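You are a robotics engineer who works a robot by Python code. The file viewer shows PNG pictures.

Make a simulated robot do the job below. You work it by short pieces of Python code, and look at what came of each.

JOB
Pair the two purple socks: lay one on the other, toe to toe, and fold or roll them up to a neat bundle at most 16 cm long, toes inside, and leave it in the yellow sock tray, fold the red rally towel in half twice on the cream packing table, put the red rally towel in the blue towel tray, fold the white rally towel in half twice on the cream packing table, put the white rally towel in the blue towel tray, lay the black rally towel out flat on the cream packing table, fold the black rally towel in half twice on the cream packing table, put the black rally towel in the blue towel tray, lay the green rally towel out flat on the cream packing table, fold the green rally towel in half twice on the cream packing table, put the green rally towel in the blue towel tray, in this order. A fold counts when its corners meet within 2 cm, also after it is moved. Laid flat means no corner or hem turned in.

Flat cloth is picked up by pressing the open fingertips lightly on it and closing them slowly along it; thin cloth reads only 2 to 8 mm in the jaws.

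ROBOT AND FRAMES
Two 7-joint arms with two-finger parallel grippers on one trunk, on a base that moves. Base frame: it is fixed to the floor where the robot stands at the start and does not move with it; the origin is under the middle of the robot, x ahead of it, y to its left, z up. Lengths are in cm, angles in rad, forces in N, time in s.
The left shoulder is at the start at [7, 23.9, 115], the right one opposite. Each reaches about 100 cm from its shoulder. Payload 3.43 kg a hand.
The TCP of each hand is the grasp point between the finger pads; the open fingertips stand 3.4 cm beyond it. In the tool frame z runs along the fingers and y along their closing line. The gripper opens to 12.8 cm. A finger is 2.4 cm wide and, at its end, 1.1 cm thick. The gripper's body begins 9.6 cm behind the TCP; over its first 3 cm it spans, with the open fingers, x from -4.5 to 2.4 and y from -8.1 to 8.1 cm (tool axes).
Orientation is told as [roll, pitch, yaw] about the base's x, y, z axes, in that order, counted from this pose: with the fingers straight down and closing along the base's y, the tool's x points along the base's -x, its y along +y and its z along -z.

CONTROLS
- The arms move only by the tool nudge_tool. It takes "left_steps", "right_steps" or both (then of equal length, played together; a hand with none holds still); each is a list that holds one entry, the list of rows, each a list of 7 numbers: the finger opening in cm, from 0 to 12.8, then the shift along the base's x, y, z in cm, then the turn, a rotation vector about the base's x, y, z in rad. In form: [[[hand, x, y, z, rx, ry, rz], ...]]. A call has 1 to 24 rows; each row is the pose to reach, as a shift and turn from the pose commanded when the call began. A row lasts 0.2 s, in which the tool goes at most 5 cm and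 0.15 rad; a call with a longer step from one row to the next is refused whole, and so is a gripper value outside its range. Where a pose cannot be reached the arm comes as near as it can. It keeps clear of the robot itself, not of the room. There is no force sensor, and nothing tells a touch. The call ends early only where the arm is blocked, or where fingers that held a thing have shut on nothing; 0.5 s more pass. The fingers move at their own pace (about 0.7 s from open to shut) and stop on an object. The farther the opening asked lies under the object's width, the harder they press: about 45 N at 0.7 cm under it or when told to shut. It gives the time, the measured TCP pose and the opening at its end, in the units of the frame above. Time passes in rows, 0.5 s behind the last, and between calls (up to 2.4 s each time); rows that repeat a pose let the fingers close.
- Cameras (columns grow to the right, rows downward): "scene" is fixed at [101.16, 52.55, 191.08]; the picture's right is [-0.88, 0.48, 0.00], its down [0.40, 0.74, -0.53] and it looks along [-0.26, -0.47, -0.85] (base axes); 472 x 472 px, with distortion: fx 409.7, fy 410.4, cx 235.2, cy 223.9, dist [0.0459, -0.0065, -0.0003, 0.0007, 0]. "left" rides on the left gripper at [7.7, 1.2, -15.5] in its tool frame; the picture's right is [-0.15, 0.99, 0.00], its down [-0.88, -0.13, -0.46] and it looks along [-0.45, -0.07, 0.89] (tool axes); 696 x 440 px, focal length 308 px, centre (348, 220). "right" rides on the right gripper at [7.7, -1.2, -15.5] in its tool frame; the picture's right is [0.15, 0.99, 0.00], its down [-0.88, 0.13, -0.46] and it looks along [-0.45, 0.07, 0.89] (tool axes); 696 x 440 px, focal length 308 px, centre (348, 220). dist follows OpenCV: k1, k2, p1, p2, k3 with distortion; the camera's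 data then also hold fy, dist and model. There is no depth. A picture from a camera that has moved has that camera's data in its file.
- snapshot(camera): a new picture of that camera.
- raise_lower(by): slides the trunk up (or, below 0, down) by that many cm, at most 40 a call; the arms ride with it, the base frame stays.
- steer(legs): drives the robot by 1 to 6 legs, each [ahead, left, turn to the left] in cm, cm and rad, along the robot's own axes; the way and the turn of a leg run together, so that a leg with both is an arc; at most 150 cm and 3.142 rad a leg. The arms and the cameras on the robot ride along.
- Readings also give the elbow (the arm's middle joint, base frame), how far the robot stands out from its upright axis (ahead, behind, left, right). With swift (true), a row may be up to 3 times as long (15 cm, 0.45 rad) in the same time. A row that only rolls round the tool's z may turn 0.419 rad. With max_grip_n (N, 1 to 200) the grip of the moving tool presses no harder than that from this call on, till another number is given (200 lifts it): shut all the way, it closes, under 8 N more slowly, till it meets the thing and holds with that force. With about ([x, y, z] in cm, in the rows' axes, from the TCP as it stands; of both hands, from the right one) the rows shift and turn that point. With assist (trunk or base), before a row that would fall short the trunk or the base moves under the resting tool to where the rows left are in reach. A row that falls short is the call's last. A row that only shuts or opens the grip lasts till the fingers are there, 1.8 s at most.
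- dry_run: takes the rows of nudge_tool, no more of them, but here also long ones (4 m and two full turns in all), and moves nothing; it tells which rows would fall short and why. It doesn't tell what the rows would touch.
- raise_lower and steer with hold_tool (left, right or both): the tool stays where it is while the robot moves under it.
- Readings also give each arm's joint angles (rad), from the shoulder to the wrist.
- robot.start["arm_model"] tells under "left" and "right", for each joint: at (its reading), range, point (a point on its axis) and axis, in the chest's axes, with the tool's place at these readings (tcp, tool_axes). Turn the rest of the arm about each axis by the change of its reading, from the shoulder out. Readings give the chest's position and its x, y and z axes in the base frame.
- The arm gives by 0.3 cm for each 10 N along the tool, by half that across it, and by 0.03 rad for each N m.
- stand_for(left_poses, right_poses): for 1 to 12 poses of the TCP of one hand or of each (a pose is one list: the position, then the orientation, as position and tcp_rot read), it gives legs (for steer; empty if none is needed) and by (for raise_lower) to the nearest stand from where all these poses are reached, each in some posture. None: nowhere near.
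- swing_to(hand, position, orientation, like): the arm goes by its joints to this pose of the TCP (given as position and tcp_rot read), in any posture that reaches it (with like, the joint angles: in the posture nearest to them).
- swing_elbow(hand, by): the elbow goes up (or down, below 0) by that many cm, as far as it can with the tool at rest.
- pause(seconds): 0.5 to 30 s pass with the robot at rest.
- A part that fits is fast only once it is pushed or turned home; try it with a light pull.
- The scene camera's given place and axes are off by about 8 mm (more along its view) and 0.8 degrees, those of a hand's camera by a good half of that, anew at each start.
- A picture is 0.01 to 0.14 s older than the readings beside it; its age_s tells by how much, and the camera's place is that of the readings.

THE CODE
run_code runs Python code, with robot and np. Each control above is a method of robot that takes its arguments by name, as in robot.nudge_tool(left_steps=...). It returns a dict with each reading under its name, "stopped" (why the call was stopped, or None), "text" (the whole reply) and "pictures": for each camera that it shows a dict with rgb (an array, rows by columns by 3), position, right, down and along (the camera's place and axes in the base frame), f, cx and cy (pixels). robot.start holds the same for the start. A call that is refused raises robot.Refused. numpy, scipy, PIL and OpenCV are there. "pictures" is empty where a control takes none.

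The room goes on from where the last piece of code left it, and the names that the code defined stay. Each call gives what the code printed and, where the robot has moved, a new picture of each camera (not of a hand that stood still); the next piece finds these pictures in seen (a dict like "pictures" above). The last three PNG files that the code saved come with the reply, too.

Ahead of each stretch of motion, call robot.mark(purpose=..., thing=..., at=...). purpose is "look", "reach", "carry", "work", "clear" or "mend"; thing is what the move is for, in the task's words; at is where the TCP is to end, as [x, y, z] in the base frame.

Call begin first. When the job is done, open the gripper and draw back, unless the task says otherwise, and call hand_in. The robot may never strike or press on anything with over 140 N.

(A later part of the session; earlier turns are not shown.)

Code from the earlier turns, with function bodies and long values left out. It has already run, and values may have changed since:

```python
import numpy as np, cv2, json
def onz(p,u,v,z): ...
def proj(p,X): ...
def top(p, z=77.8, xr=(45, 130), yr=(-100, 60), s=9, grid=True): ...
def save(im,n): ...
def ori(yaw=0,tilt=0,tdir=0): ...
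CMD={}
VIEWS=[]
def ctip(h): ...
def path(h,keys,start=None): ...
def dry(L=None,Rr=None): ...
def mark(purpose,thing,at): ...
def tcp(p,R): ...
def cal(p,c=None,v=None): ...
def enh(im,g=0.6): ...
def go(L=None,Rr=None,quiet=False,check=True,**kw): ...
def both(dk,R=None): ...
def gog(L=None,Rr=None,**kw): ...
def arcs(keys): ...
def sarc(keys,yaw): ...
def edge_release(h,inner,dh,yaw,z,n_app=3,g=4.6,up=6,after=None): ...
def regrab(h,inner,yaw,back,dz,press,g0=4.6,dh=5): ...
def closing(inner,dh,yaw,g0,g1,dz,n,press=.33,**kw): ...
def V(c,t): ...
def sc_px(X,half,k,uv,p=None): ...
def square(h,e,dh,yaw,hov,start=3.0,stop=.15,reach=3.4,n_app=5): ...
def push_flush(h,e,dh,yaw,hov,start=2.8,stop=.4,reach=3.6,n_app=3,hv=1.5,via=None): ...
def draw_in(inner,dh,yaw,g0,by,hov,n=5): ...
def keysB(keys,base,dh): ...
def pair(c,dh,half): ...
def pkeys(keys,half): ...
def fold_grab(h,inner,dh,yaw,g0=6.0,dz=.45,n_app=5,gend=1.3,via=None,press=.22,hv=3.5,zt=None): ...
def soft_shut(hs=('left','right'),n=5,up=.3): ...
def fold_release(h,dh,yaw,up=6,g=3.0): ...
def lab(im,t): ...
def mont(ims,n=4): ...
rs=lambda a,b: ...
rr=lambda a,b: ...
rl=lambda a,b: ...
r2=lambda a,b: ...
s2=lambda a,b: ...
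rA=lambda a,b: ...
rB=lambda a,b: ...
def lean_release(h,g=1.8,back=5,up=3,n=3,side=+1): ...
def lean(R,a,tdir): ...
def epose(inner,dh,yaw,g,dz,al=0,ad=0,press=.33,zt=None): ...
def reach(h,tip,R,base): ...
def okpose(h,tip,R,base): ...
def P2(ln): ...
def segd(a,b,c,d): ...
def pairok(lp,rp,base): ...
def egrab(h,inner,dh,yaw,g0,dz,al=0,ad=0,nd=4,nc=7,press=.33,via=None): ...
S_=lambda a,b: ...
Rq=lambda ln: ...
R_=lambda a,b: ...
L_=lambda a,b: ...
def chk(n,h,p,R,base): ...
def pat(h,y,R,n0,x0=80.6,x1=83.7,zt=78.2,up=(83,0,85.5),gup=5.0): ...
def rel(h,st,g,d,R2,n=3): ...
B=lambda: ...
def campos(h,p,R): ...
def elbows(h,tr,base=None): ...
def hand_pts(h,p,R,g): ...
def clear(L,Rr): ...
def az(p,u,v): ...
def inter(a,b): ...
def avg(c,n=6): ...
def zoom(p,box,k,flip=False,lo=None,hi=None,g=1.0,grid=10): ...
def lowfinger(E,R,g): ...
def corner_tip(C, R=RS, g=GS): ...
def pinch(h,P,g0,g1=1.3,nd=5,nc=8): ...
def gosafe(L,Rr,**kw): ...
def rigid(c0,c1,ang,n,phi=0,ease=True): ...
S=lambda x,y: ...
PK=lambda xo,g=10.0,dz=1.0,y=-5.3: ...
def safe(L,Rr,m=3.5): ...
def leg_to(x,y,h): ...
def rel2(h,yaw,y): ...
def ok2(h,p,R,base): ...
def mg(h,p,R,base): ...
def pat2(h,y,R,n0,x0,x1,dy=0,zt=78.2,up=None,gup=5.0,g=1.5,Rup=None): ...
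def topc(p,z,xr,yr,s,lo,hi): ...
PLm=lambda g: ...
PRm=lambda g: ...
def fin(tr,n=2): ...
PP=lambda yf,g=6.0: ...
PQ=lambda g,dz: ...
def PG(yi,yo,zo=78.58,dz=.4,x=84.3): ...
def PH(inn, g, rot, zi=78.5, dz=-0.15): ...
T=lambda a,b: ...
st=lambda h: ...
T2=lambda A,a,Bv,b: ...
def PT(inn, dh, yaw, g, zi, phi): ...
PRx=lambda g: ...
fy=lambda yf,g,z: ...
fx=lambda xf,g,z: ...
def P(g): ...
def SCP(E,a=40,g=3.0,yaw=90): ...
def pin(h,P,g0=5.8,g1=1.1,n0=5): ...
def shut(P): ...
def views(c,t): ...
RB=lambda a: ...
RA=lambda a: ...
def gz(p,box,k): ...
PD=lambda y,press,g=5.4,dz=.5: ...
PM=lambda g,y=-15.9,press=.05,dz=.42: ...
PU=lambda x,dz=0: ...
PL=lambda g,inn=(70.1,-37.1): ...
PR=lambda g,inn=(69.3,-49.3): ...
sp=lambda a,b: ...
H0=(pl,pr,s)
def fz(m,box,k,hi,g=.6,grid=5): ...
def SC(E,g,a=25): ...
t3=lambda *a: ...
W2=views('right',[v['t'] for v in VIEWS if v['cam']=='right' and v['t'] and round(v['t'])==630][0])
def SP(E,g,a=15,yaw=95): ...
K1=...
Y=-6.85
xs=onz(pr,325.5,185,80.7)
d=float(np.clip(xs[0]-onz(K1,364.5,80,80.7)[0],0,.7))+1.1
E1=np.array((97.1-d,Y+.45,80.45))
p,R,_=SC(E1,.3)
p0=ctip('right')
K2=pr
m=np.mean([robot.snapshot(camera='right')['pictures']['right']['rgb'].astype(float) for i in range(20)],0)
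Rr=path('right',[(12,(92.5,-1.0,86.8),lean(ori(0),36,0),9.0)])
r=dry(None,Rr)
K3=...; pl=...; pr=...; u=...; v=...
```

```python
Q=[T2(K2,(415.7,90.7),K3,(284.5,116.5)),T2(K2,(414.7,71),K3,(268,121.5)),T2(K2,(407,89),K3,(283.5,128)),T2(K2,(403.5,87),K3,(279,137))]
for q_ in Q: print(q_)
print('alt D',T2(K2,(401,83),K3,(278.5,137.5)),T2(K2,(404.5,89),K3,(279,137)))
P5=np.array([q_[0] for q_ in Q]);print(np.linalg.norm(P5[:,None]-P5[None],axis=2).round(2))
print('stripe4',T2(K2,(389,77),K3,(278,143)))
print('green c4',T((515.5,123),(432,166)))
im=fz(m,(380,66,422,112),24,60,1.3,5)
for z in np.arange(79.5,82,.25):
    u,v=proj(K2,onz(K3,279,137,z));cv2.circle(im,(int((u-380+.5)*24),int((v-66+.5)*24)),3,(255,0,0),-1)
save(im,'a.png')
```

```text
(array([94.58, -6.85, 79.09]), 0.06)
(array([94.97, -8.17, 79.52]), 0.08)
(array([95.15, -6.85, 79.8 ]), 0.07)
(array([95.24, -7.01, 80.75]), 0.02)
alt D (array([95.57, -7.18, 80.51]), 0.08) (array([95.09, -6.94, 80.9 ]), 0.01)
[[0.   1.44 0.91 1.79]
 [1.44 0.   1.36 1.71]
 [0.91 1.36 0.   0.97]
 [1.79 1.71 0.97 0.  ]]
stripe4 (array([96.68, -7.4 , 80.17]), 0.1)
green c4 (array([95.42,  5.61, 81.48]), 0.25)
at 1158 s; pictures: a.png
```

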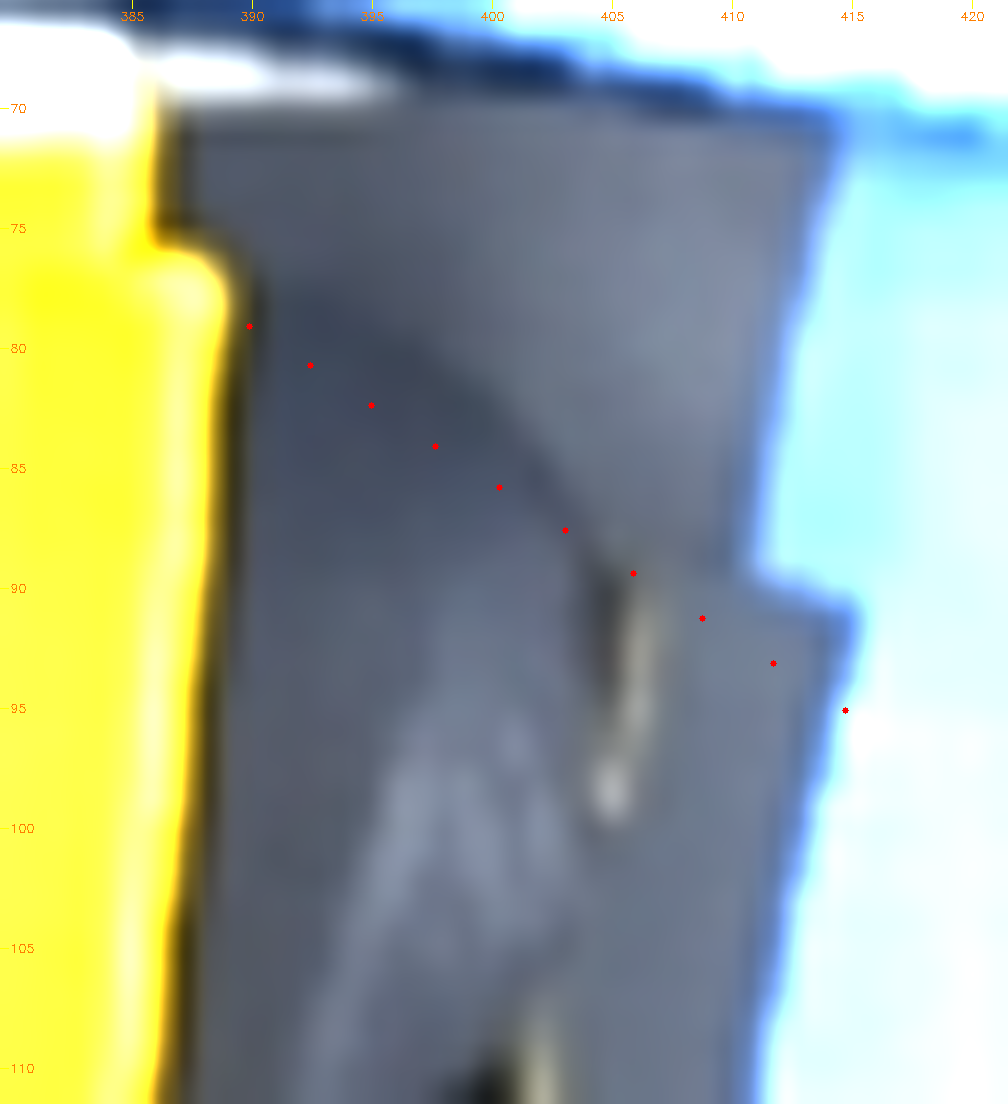

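```python
Rp=ori(0,12,-90)
Y=-6.45
Rr=path('right',[(6,(98.0,Y+.6,84.0),Rp,0.6),(3,(98.2,Y,80.8),None,None),(3,(96.3,Y,80.4),None,None),(3,(94.8,Y,79.7),None,None),(3,(94.6,Y,78.85),None,None),(2,None,None,None),(3,(94.2,Y+.3,82.0),None,1.0),(4,(94.5,-1.5,86),ori(0),9.0)])
mark('mend','black rally towel',tcp((94.6,Y,78.85),Rp))
r=dry(None,Rr)
if 'every row' in r['text']:
    safe(None,Rr,2.5);print(gosafe(None,Rr,max_grip_n=20))
    pr=cal(avg('right',12));pl=cal(avg('left',10));K4=pr
    m4=np.mean([robot.snapshot(camera='right')['pictures']['right']['rgb'].astype(float) for i in range(20)],0)
    u,v=proj(pr,(95.5,-7,79.8)).astype(int);print(u,v,pr['position'].round(1));save(fz(m4,(u-30,v-25,u+45,v+35),18,100,1.0,5),'a.png')
    u,v=proj(pl,(95.5,-7,79.8)).astype(int);save(fz(pl['rgb'].astype(float),(u-35,v-35,u+30,v+30),16,100,.9,5),'b.png')
```

```text
dry 27 {'right': (np.float64(2.01), 0.11)} every row is in reach
clear 11.8 [(np.float64(2.01), 0.11)]
!! t: 1160.9
left_position: [100.52, 24.16, 102.31]
left_tcp_rot: [0.002, -0.176, 3.14]
left_grip_width: 7.95
left_joint angles: [1.758, 0.576, -1.611, 1.344, 1.834, -1.789, -2.351]
left_elbow: [78.0, 45.2, 122.1]
right_position: [95.72, -5.75, 84.88]
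right_tcp_rot: [-0.244, -0.016, 0.007]
right_grip_width: 3.12
right_joint angles: [1.63, 0.243, -1.857, 1.56, 1.548, -1.531, 1.309]
right_elbow: [83.1, -30.5, 116.8]
right joints allow a turn about the tool's z of: [1.571, -4.189]
trunk travel left (down, up): [-62.8, 31.2]
robot x, y, heading: [34.03, 0.58, -0.002]
stands out: [80.0, 30.0, 52.0, 39.0]
chest position: [34.26, 0.81, 115.2]
chest axes: [[1.0, -0.0025, -0.0033], [0.0025, 1.0, -0.0005], [0.0033, 0.0005, 1.0]]
t 1160.9 stopped None base [34.03, 0.58, -0.002] chest z 115.2
  left tip [99.92 24.15 98.96] err [-0.07  0.16 -0.04] [-0.002  0.001 -0.001] grip 7.95 q [ 1.76  0.58 -1.61  1.34  1.83 -1.79 -2.35] elb [78.0, 45.2, 122.1]
  right tip [95.78 -6.57 81.58] err [ 0.6  -0.01  1.6 ] [-0.035 -0.016  0.007] grip 3.12 q [ 1.63  0.24 -1.86  1.56  1.55 -1.53  1.31] elb [83.1, -30.5, 116.8]
Traceback (most recent call last):
  File "code426", line 7, in <module>
    safe(None,Rr,2.5);print(gosafe(None,Rr,max_grip_n=20))
                            ~~~~~~^^^^^^^^^^^^^^^^^^^^^^^
  File "code192", line 10, in gosafe
    try: go(L,Rr,**kw);return None
         ~~^^^^^^^^^^^
  File "code19", line 18, in go
    print('!!',r['text']);rep(r);raise RuntimeError('stopped/off: %s %.1f'%(r['stopped'],off))
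                                 ^^^^^^^^^^^^^^^^^^^^^^^^^^^^^^^^^^^^^^^^^^^^^^^^^^^^^^^^^^^^^
RuntimeError: stopped/off: None 1.7
at 1161 s; pictures: scene, right
```

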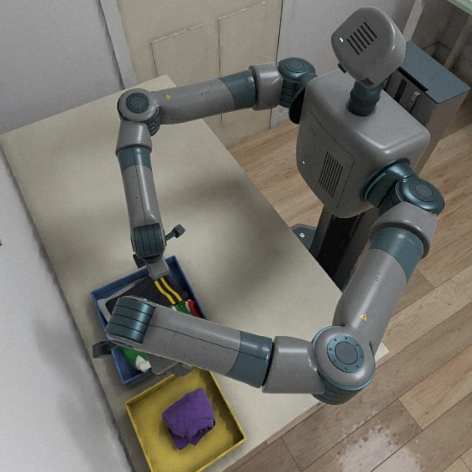

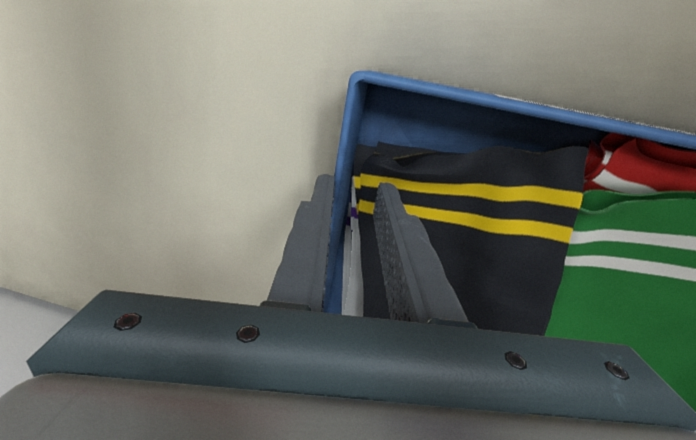

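```python
mark('mend','blue towel tray',(95.8,-5.6,89.3))
Rr=path('right',[(2,(95.6,-6.5,81.7),None,3.2),(2,(95.75,-6.5,83.0),None,3.4),(3,(95.5,-5.5,86.0),None,3.4)],start=(ctip('right'),CMD['right'][1],3.2))
print(gosafe(None,Rr,max_grip_n=20))
pr=cal(avg('right',12));pl=cal(avg('left',10));s=cal(avg('scene',10))
save(np.hstack([enh(top(H0[2],82.3,xr=(84,122),yr=(-16,26),s=18),.8),enh(top(s,82.3,xr=(84,122),yr=(-16,26),s=18),.8)]),'a.png')
save(np.hstack([enh(top(pl,82.3,xr=(84,122),yr=(-16,26),s=18),.7),enh(top(pr,82.3,xr=(84,122),yr=(-16,26),s=18),.7)]),'b.png')
```

```text
t 1164.7 stopped None base [34.02, 0.58, -0.002] chest z 115.18
  left tip [99.99 24.18 98.97] err [-0.    0.19 -0.03] [-0.002  0.003 -0.001] grip 7.95 q [ 1.76  0.58 -1.61  1.35  1.84 -1.79 -2.35] elb [78.0, 45.3, 122.2]
  right tip [95.49 -5.38 86.01] err [-0.02  0.13  0.  ] [-0.004 -0.002  0.002] grip 3.24 q [ 1.68  0.25 -1.79  1.57  1.61 -1.58  1.31] elb [82.9, -30.79, 119.0]
None
at 1165 s; pictures: scene, right, a.png, b.png
```

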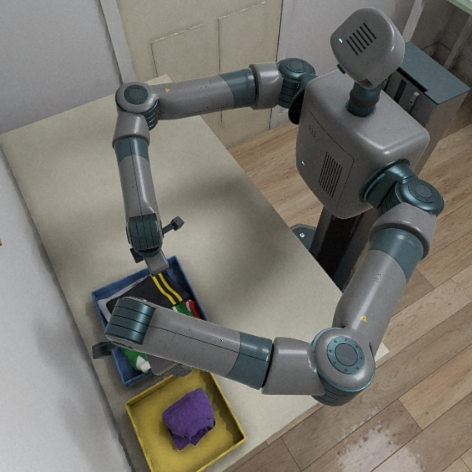

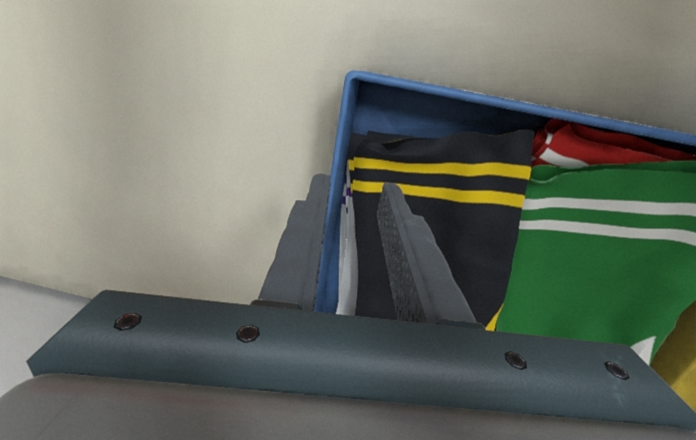

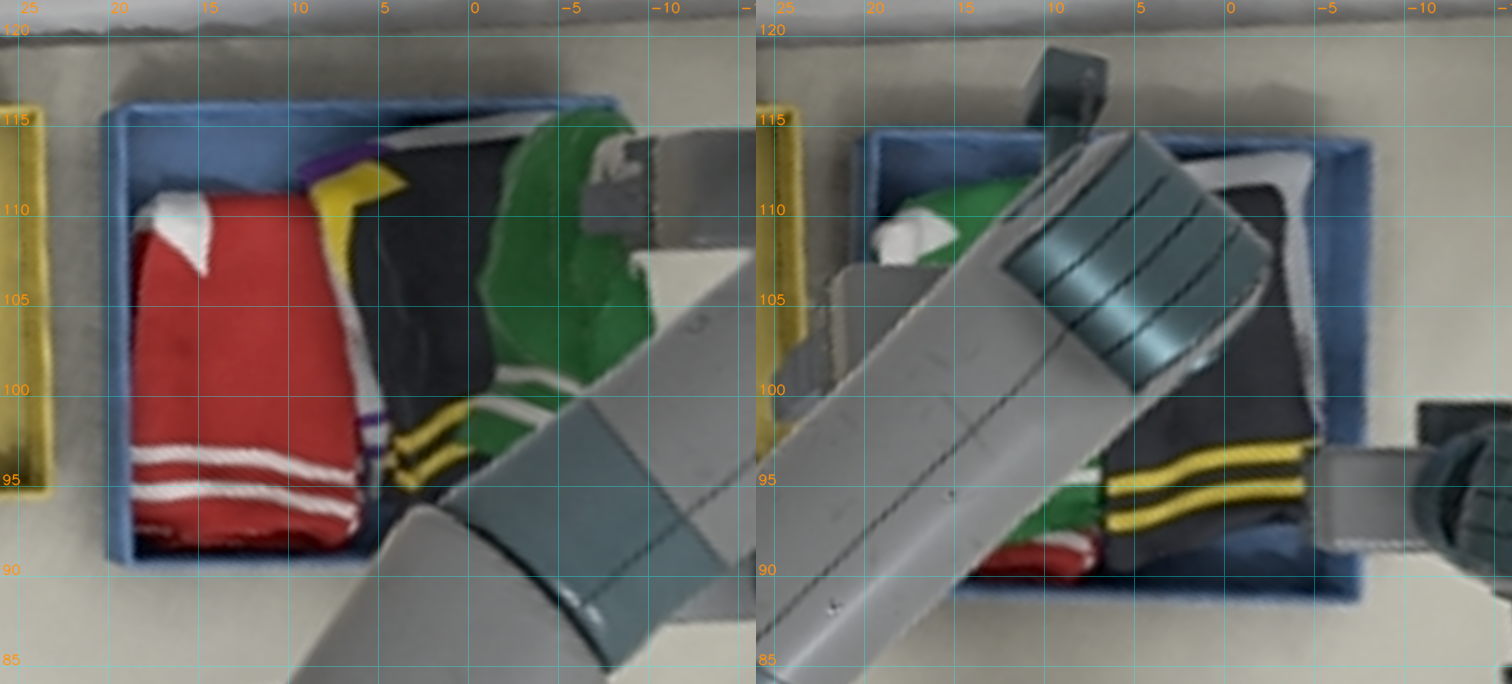

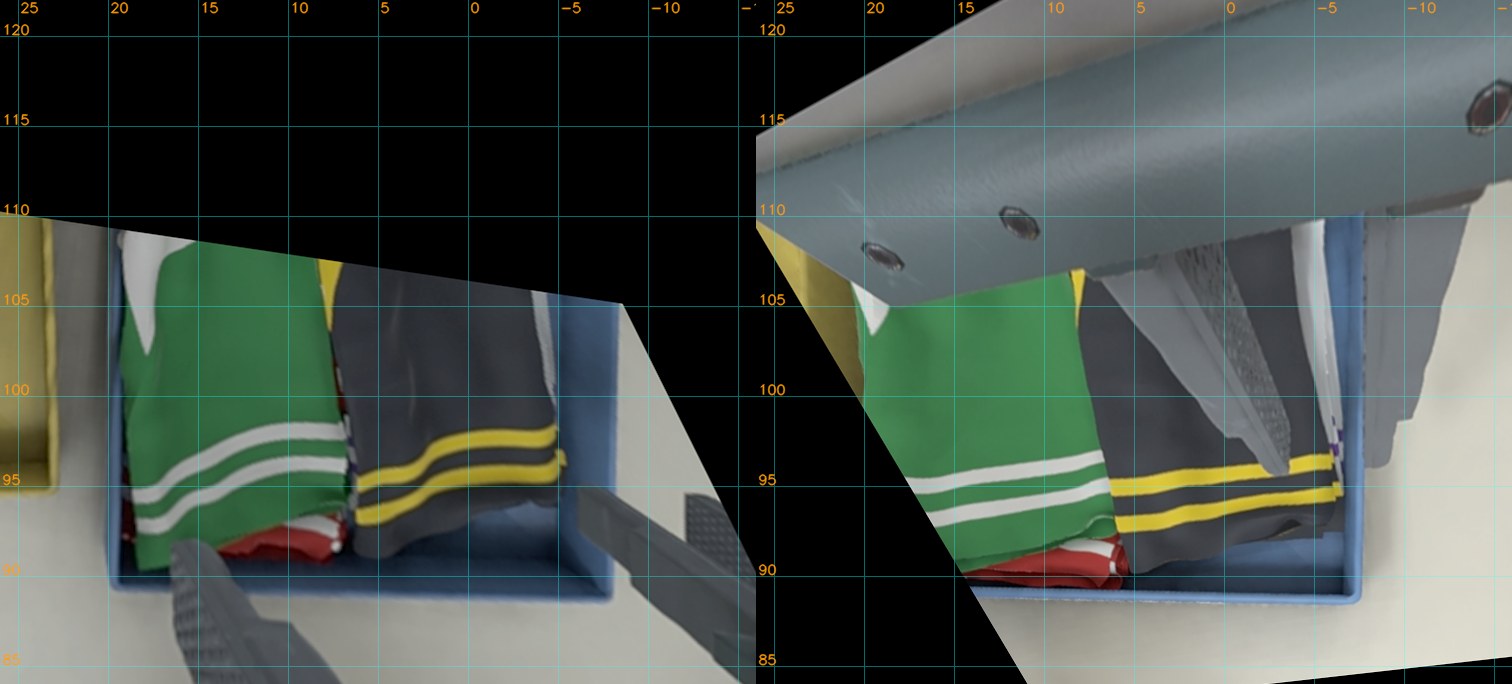

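```python
s0=dict(robot.start['pictures']['scene']);s0['cam']='scene';s0=cal(s0)
save(np.hstack([enh(top(s0,82.3,xr=(82,122),yr=(-16,48),s=13),.8),enh(top(s,82.3,xr=(82,122),yr=(-16,48),s=13),.8)]),'a.png')
m4=np.mean([robot.snapshot(camera='right')['pictures']['right']['rgb'].astype(float) for i in range(20)],0);K4=pr
u,v=proj(pr,(93,-6,79.8)).astype(int);print(u,v,pr['position'].round(1));save(fz(m4,(u-30,v-25,u+45,v+35),18,110,1.0,5),'b.png')
u,v=proj(pl,(93,-6,79.8)).astype(int);save(fz(pl['rgb'].astype(float),(u-35,v-35,u+30,v+30),16,100,.9,5),'c.png')
```

```text
363 134 [ 88.   -2.7 104.7]
at 1165 s; pictures: a.png, b.png, c.png
```

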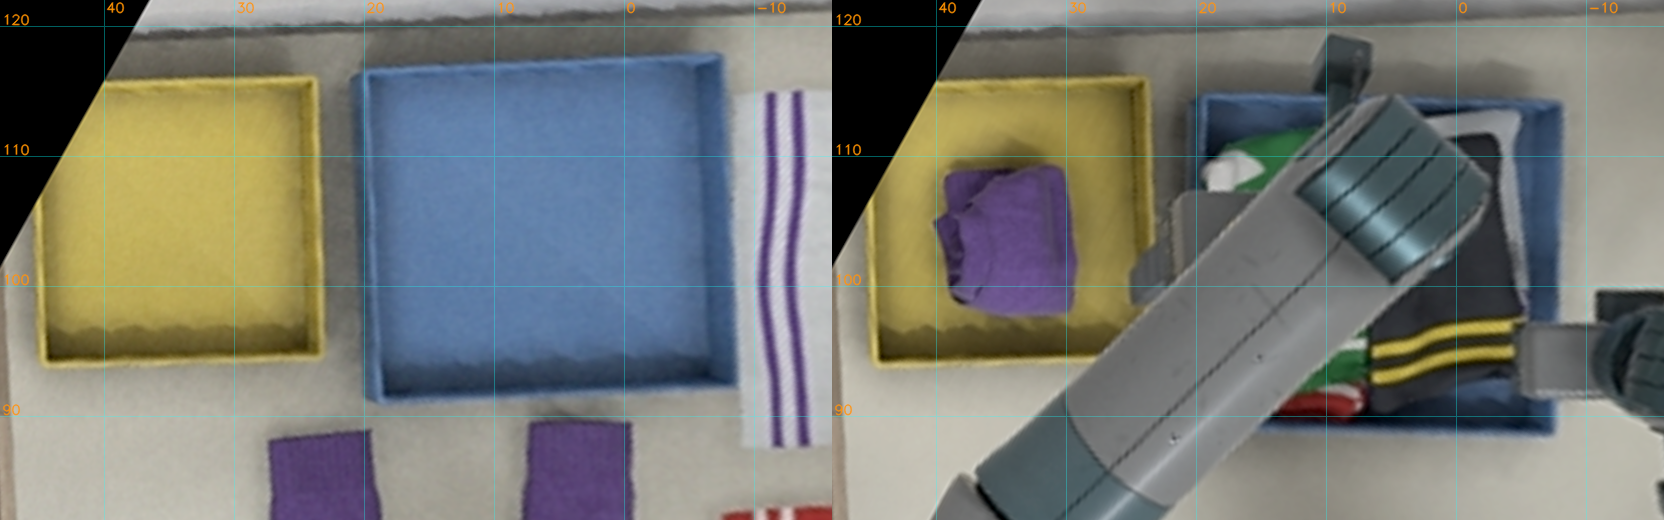

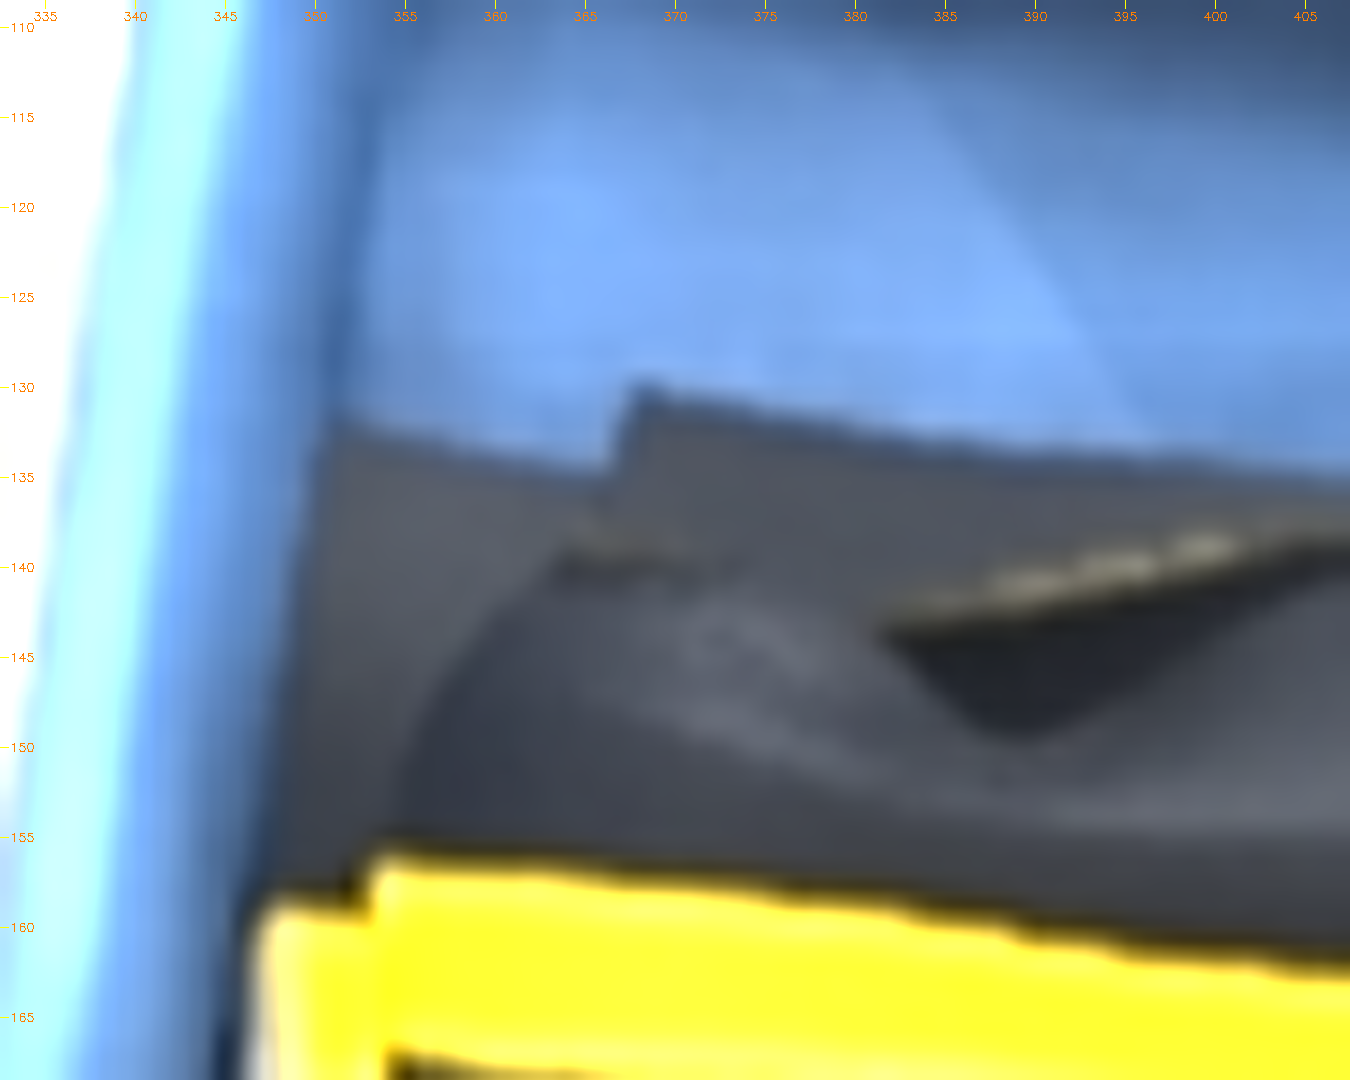

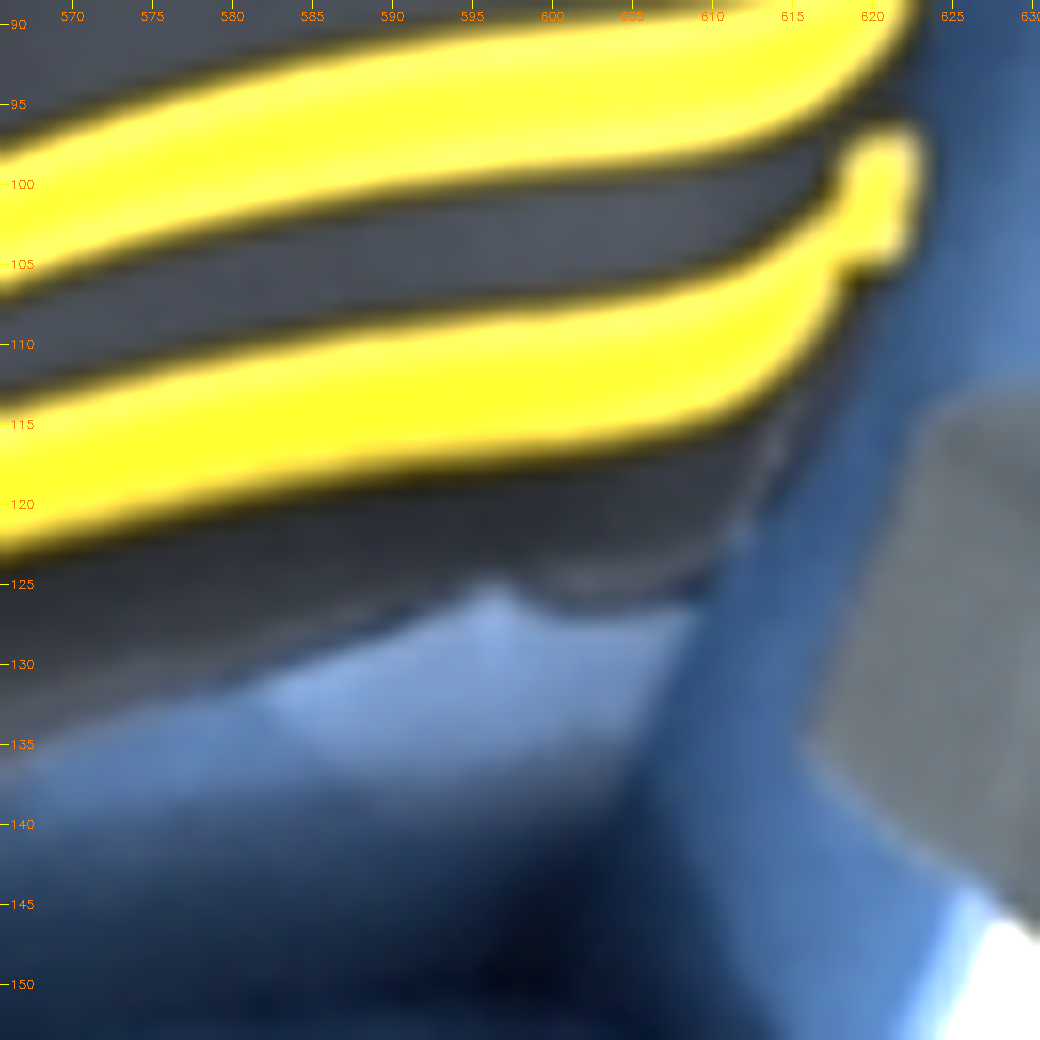

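```python
print('D',T((609,126.5),(364,139)),T((610.5,124.5),(364,139.5)))
print('stripe B',T((622,105.5),(347,158.5)),'stripe4',T((617.5,108),(353.5,156)))
print('A',onz(pr,367.7,129.7,79.09).round(2),'B',onz(pr,350.7,131.5,79.52).round(2),'D',[onz(pr,364,139,z).round(2) for z in (80.7,81.05)])
for px in ((354,84),(346,120),(341,160)): print('rim inner',onz(pr,*px,82.3).round(2))
print('near rim inner',onz(pr,400,87,82.3).round(2))
save(zoom(pr,(325,60,440,200),8,g=.7),'a.png')
```

```text
D (array([93.13, -5.85, 81.1 ]), 0.12) (array([93.26, -5.93, 81.02]), 0.22)
stripe B (array([95.13, -7.1 , 80.31]), 0.14) stripe4 (array([94.87, -6.64, 80.3 ]), 0.2)
A [92.68 -5.85 79.09] B [92.99 -7.15 79.52] D [array([93.13, -5.82, 80.7 ]), array([93.05, -5.78, 81.05])]
rim inner [89.29 -6.92 82.3 ]
rim inner [91.71 -7.12 82.3 ]
rim inner [94.66 -7.08 82.3 ]
near rim inner [88.99 -3.82 82.3 ]
at 1165 s; pictures: a.png
```

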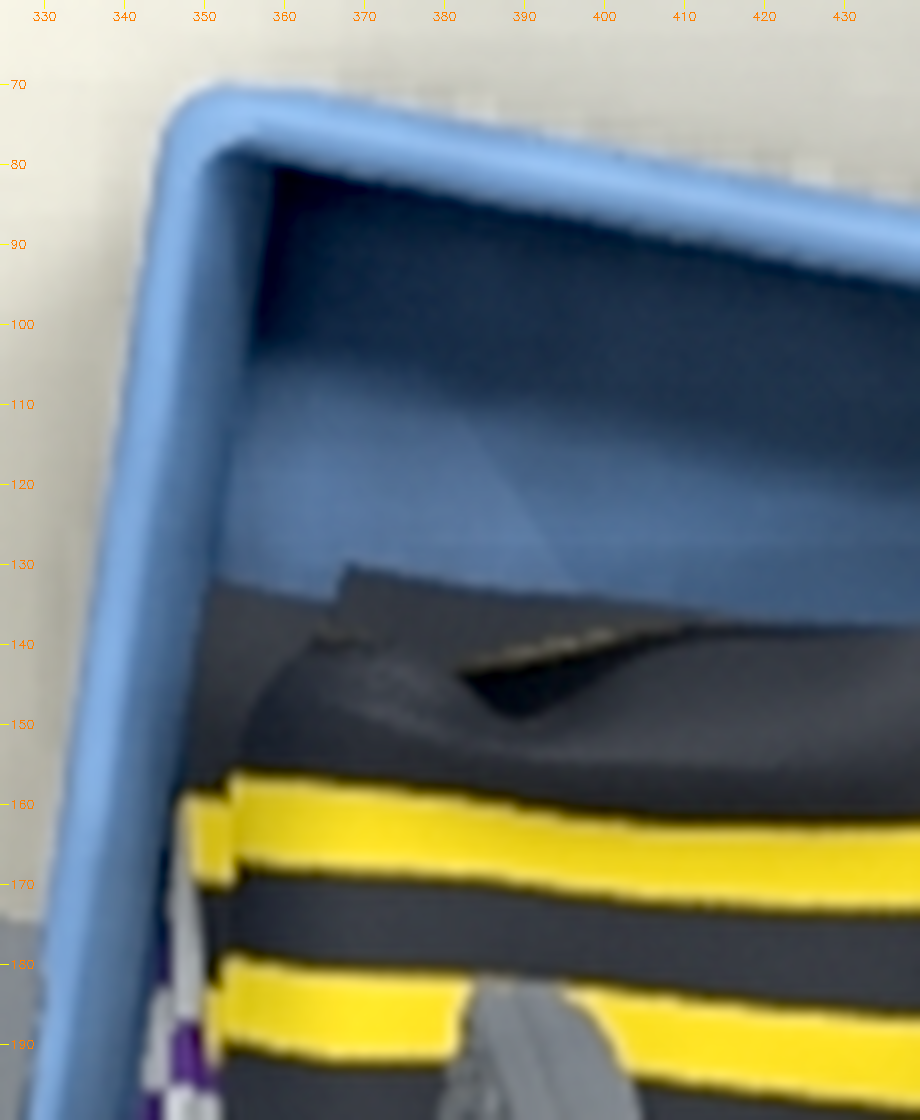

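```python
Y=-5.25
mark('mend','black rally towel',tcp((92.7,Y,78.85),Rp))
r=go(None,path('right',[(3,(96.1,Y+.4,84.6),Rp,0.0),(2,(96.2,Y+.3,84.0),None,0.0)]),quiet=True,max_grip_n=20)
print(r['right_grip_width'])
if r['right_grip_width']<.5:
    Rr=path('right',[(3,(96.2,Y,80.9),None,None),(3,(94.4,Y,80.4),None,None),(3,(92.9,Y,79.7),None,None),(3,(92.7,Y,78.85),None,None),(2,None,None,None),(3,(92.3,Y+.3,82.0),None,None),(2,(92.3,Y+1.2,84.5),None,None)])
    safe(None,Rr,2.5);print(gosafe(None,Rr,max_grip_n=20,quiet=True))
    mark('clear','black rally towel',(94.5,-1.5,89.6))
    print(gosafe(None,path('right',[(4,(94.5,-1.5,86.2),ori(0,4,-90),8.0)])))
    pr=cal(avg('right',12));pl=cal(avg('left',10));K5=pr
    m4=np.mean([robot.snapshot(camera='right')['pictures']['right']['rgb'].astype(float) for i in range(20)],0)
    u,v=proj(pr,(93,-6,79.8)).astype(int);print(u,v,pr['position'].round(1));save(fz(m4,(u-30,v-25,u+45,v+35),18,110,1.0,5),'b.png')
    u,v=proj(pl,(93,-6,79.8)).astype(int);save(fz(pl['rgb'].astype(float),(u-35,v-35,u+30,v+30),16,100,.9,5),'c.png')
```

```text
0.18
clear 10.4 [(np.float64(1.41), 0.0)]
None
t 1172.0 stopped None base [34.02, 0.58, -0.002] chest z 114.59
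  left tip [99.99 24.19 98.95] err [-0.    0.2  -0.05] [-0.002  0.003 -0.001] grip 7.95 q [ 1.77  0.58 -1.61  1.34  1.84 -1.8  -2.35] elb [78.0, 45.2, 121.9]
  right tip [94.52 -1.42 86.12] err [ 0.02  0.09 -0.08] [-0.003  0.    -0.   ] grip 8.01 q [ 1.67  0.26 -1.74  1.61  1.64 -1.49  1.34] elb [82.9, -31.1, 118.1]
None
303 137 [ 87.   -1.4 105. ]
at 1172 s; pictures: scene, right, b.png, c.png
```

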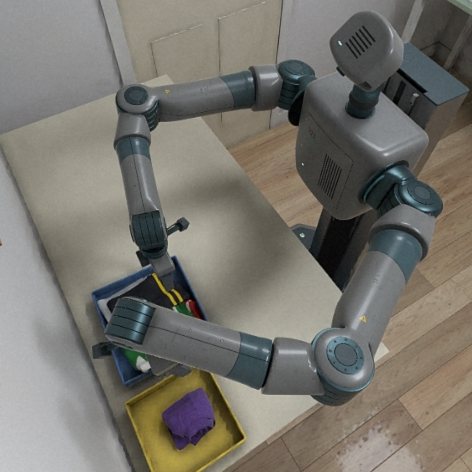

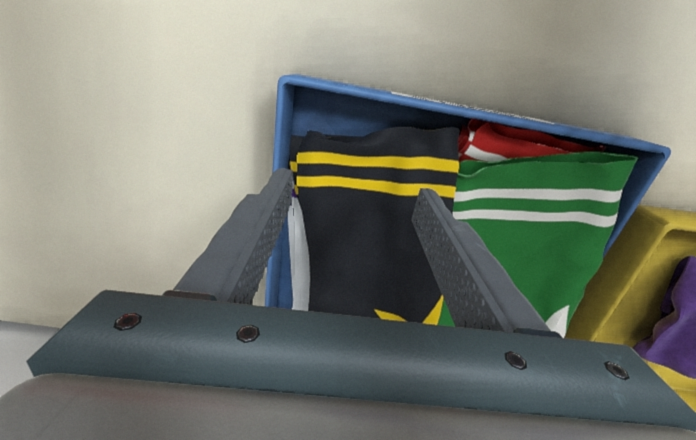

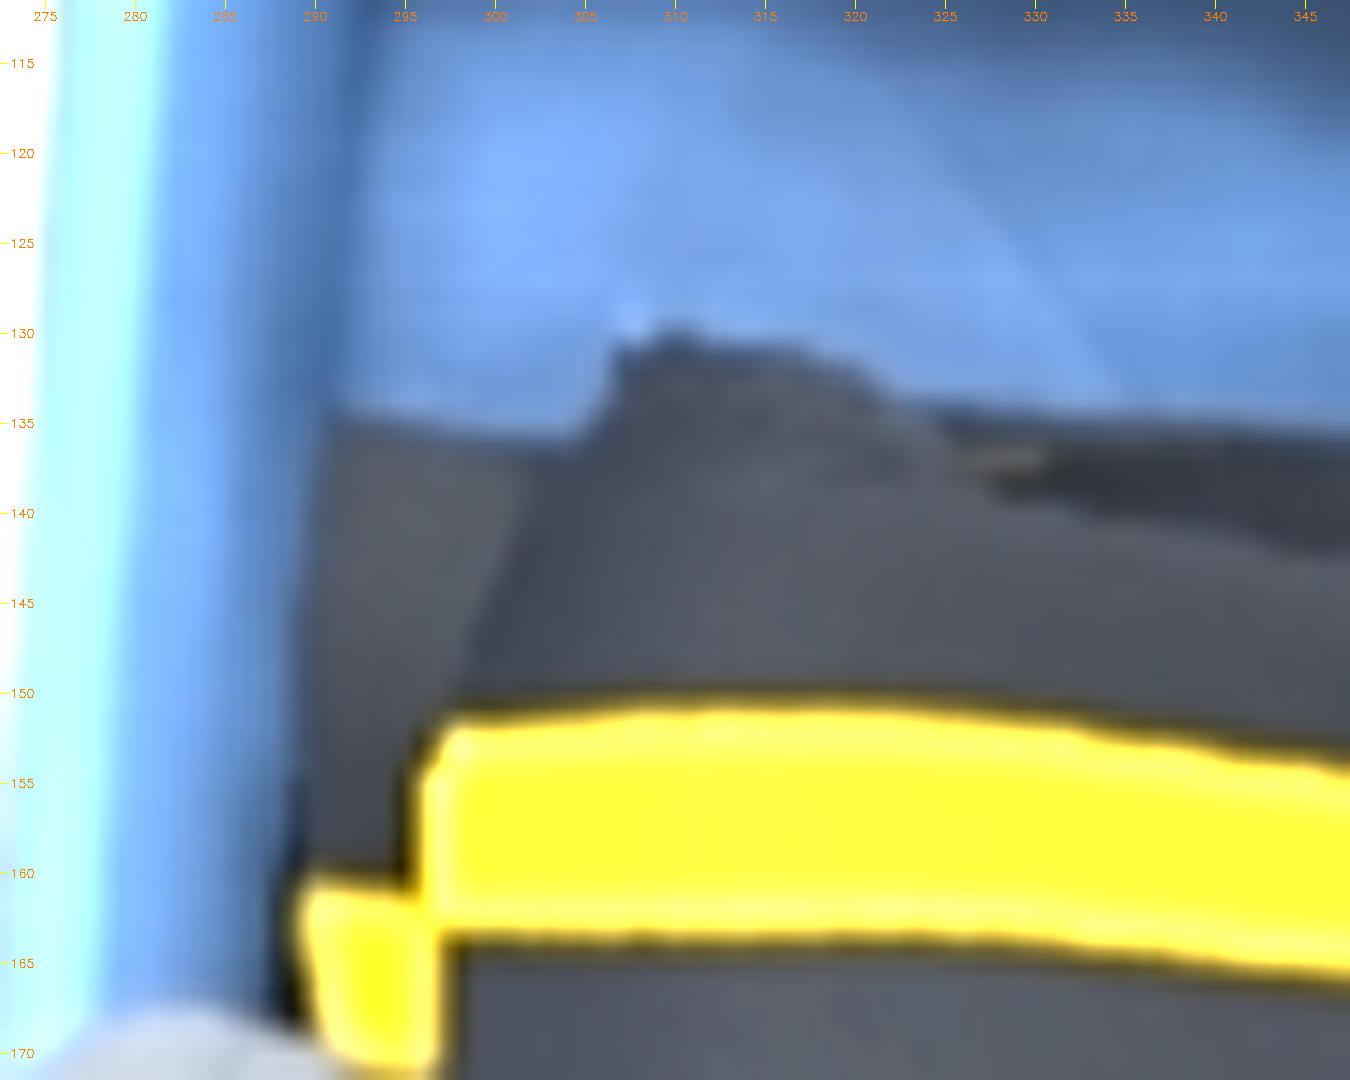

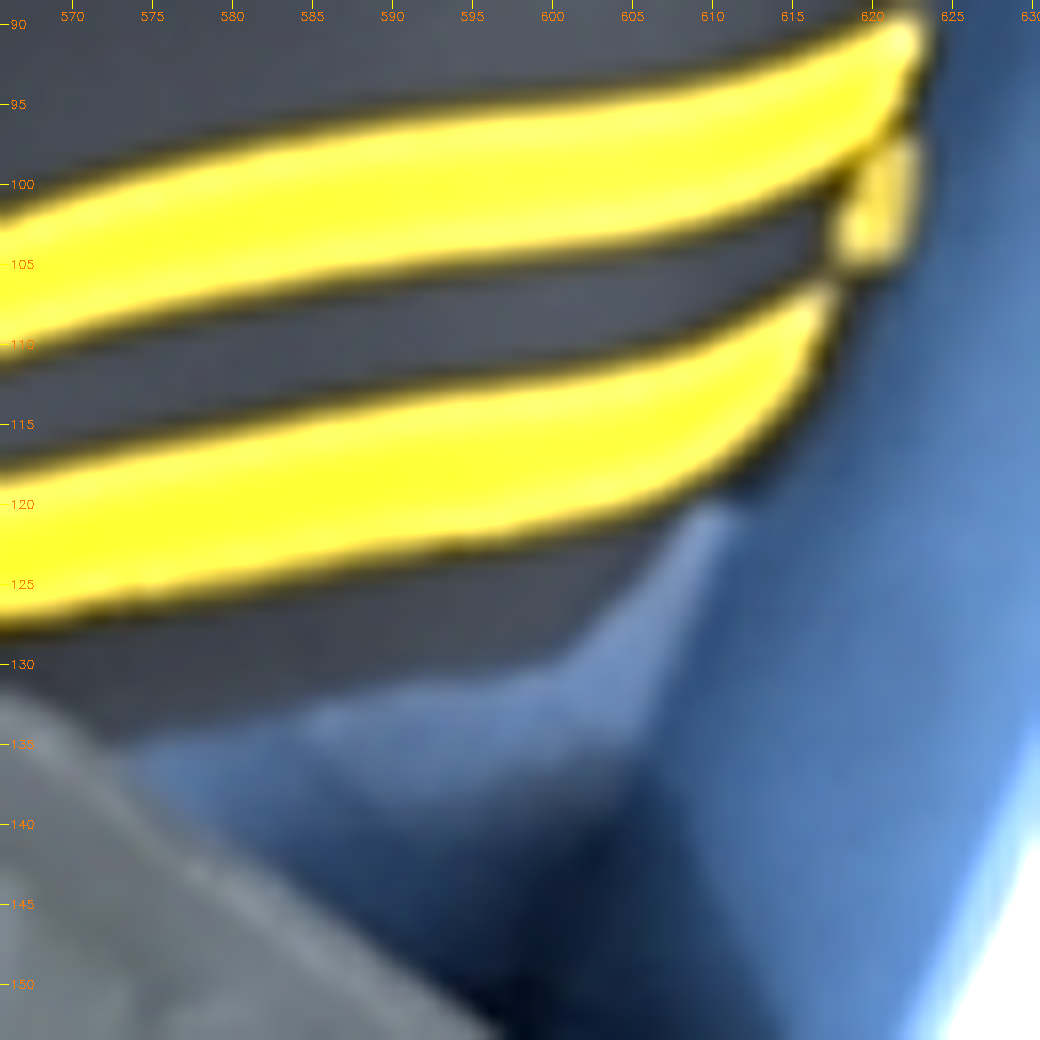

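```python
print('D',T((601,130),(310,129.5)),T((601,130),(306.5,130.5)))
print('B',T((612,120),(291,134)))
print('A',onz(pr,306.5,130.5,79.1).round(2))
print('stripe B',T((622,105.5),(289,160)))
u,v=proj(pr,(93.3,6.4,80.5)).astype(int);save(fz(m4,(u-30,v-45,u+50,v+35),13,170,.8,5),'a.png')
u,v=proj(pl,(93.3,6.4,80.5)).astype(int);save(fz(pl['rgb'].astype(float),(u-40,v-35,u+30,v+35),15,130,.8,5),'b.png')
save(fz(m4,(275,150,325,320),7,230,.8,10),'c.png')
```

```text
D (array([92.36, -5.62, 80.26]), 0.22) (array([92.4, -5.8, 80.2]), 0.08)
B (array([93.1 , -7.25, 79.45]), 0.16)
A [92.58 -5.93 79.1 ]
stripe B (array([95.1 , -7.13, 80.21]), 0.17)
at 1172 s; pictures: a.png, b.png, c.png
```

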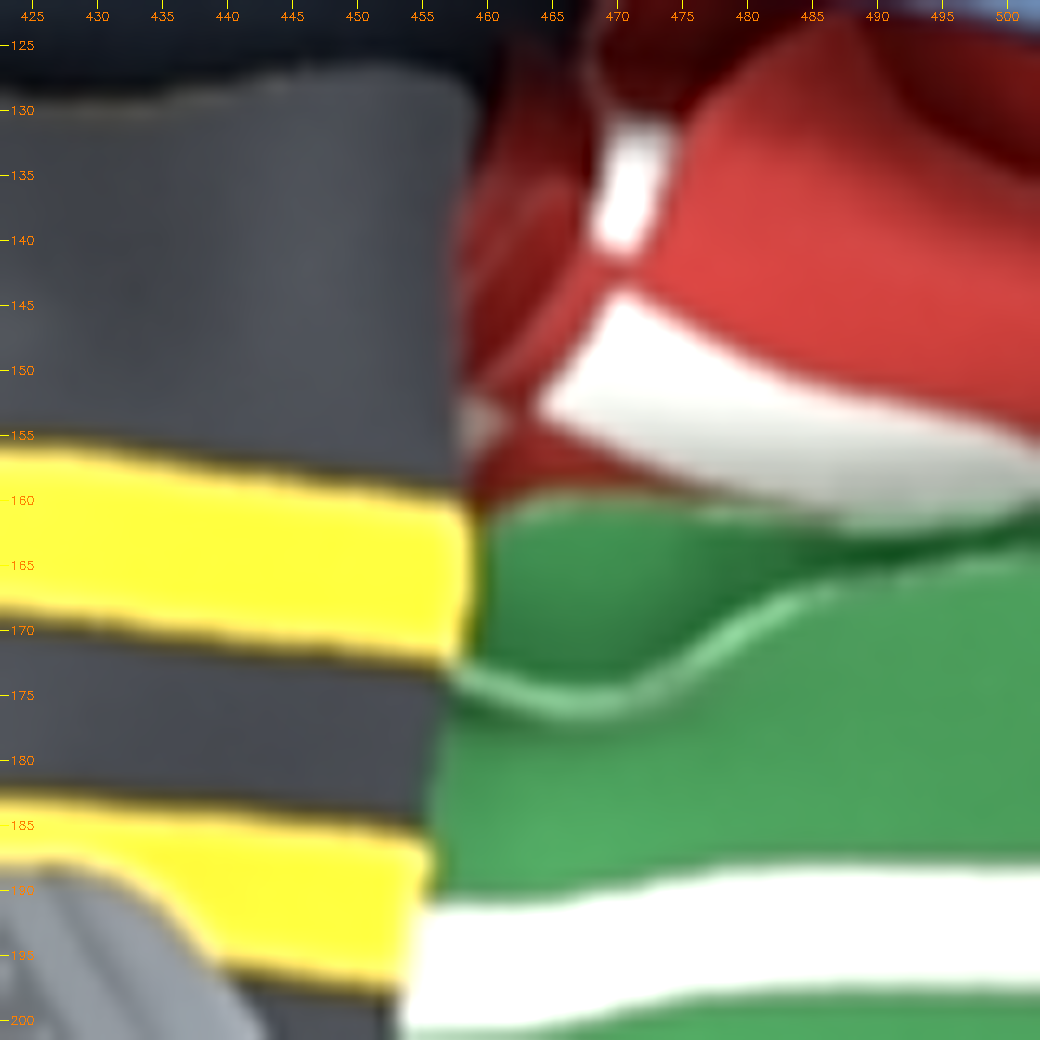

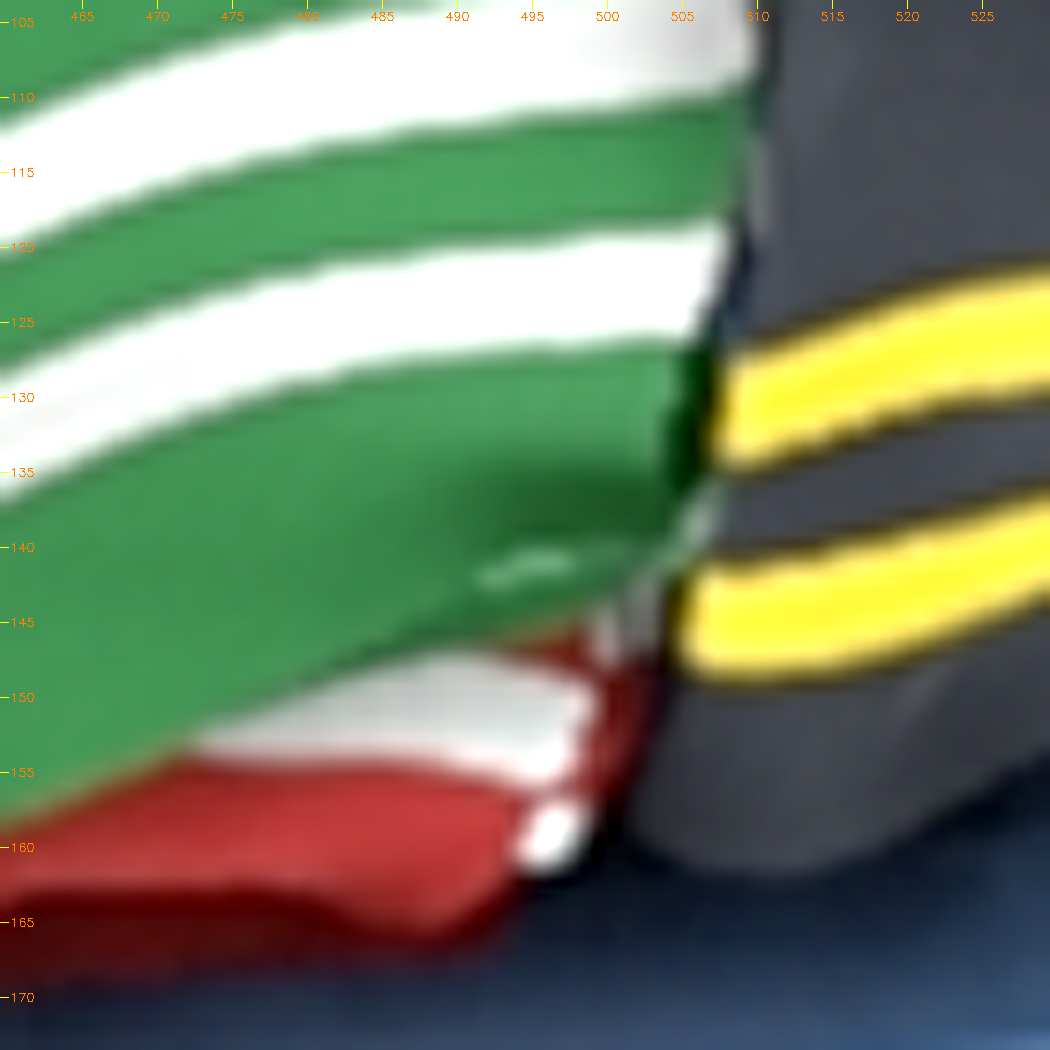

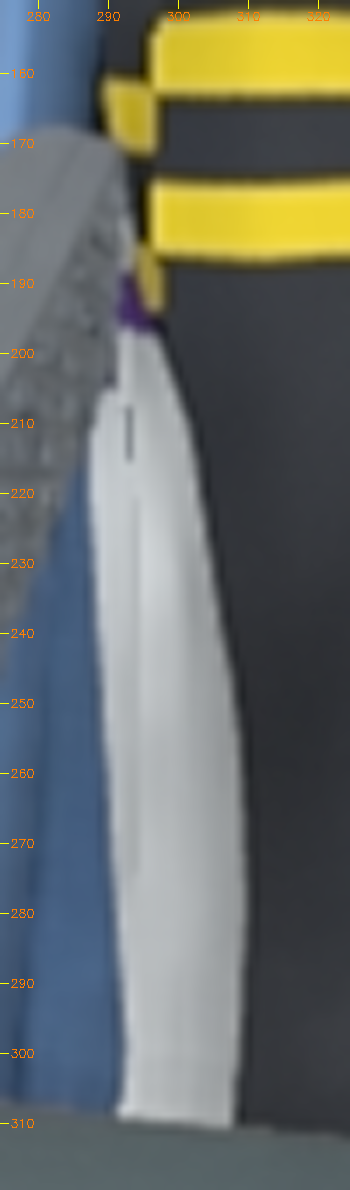

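```python
tv=lambda c,t:views(c,[v['t'] for v in VIEWS if v['cam']==c and v['t'] and round(v['t'])==t][0])
save(np.hstack([topc(K1,79.3,(92,118),(-10,-2),40,20,250),topc(K2,79.3,(92,118),(-10,-2),40,20,250),topc(W2,79.3,(92,118),(-10,-2),40,20,250),topc(tv('right',622),79.3,(92,118),(-10,-2),40,20,250),topc(H0[1],79.3,(92,118),(-10,-2),40,20,250)]),'a.png')
save(np.vstack([fz(K1['rgb'].astype(float),(300,50,420,90),13,255,1.0,10),fz(K2['rgb'].astype(float),(300,50,420,90),13,255,1.0,10)]),'b.png')
save(fz(K4['rgb'].astype(float),(330,150,370,260),10,255,1.0,10),'c.png')
```

```text
at 1172 s; pictures: a.png, b.png, c.png
```

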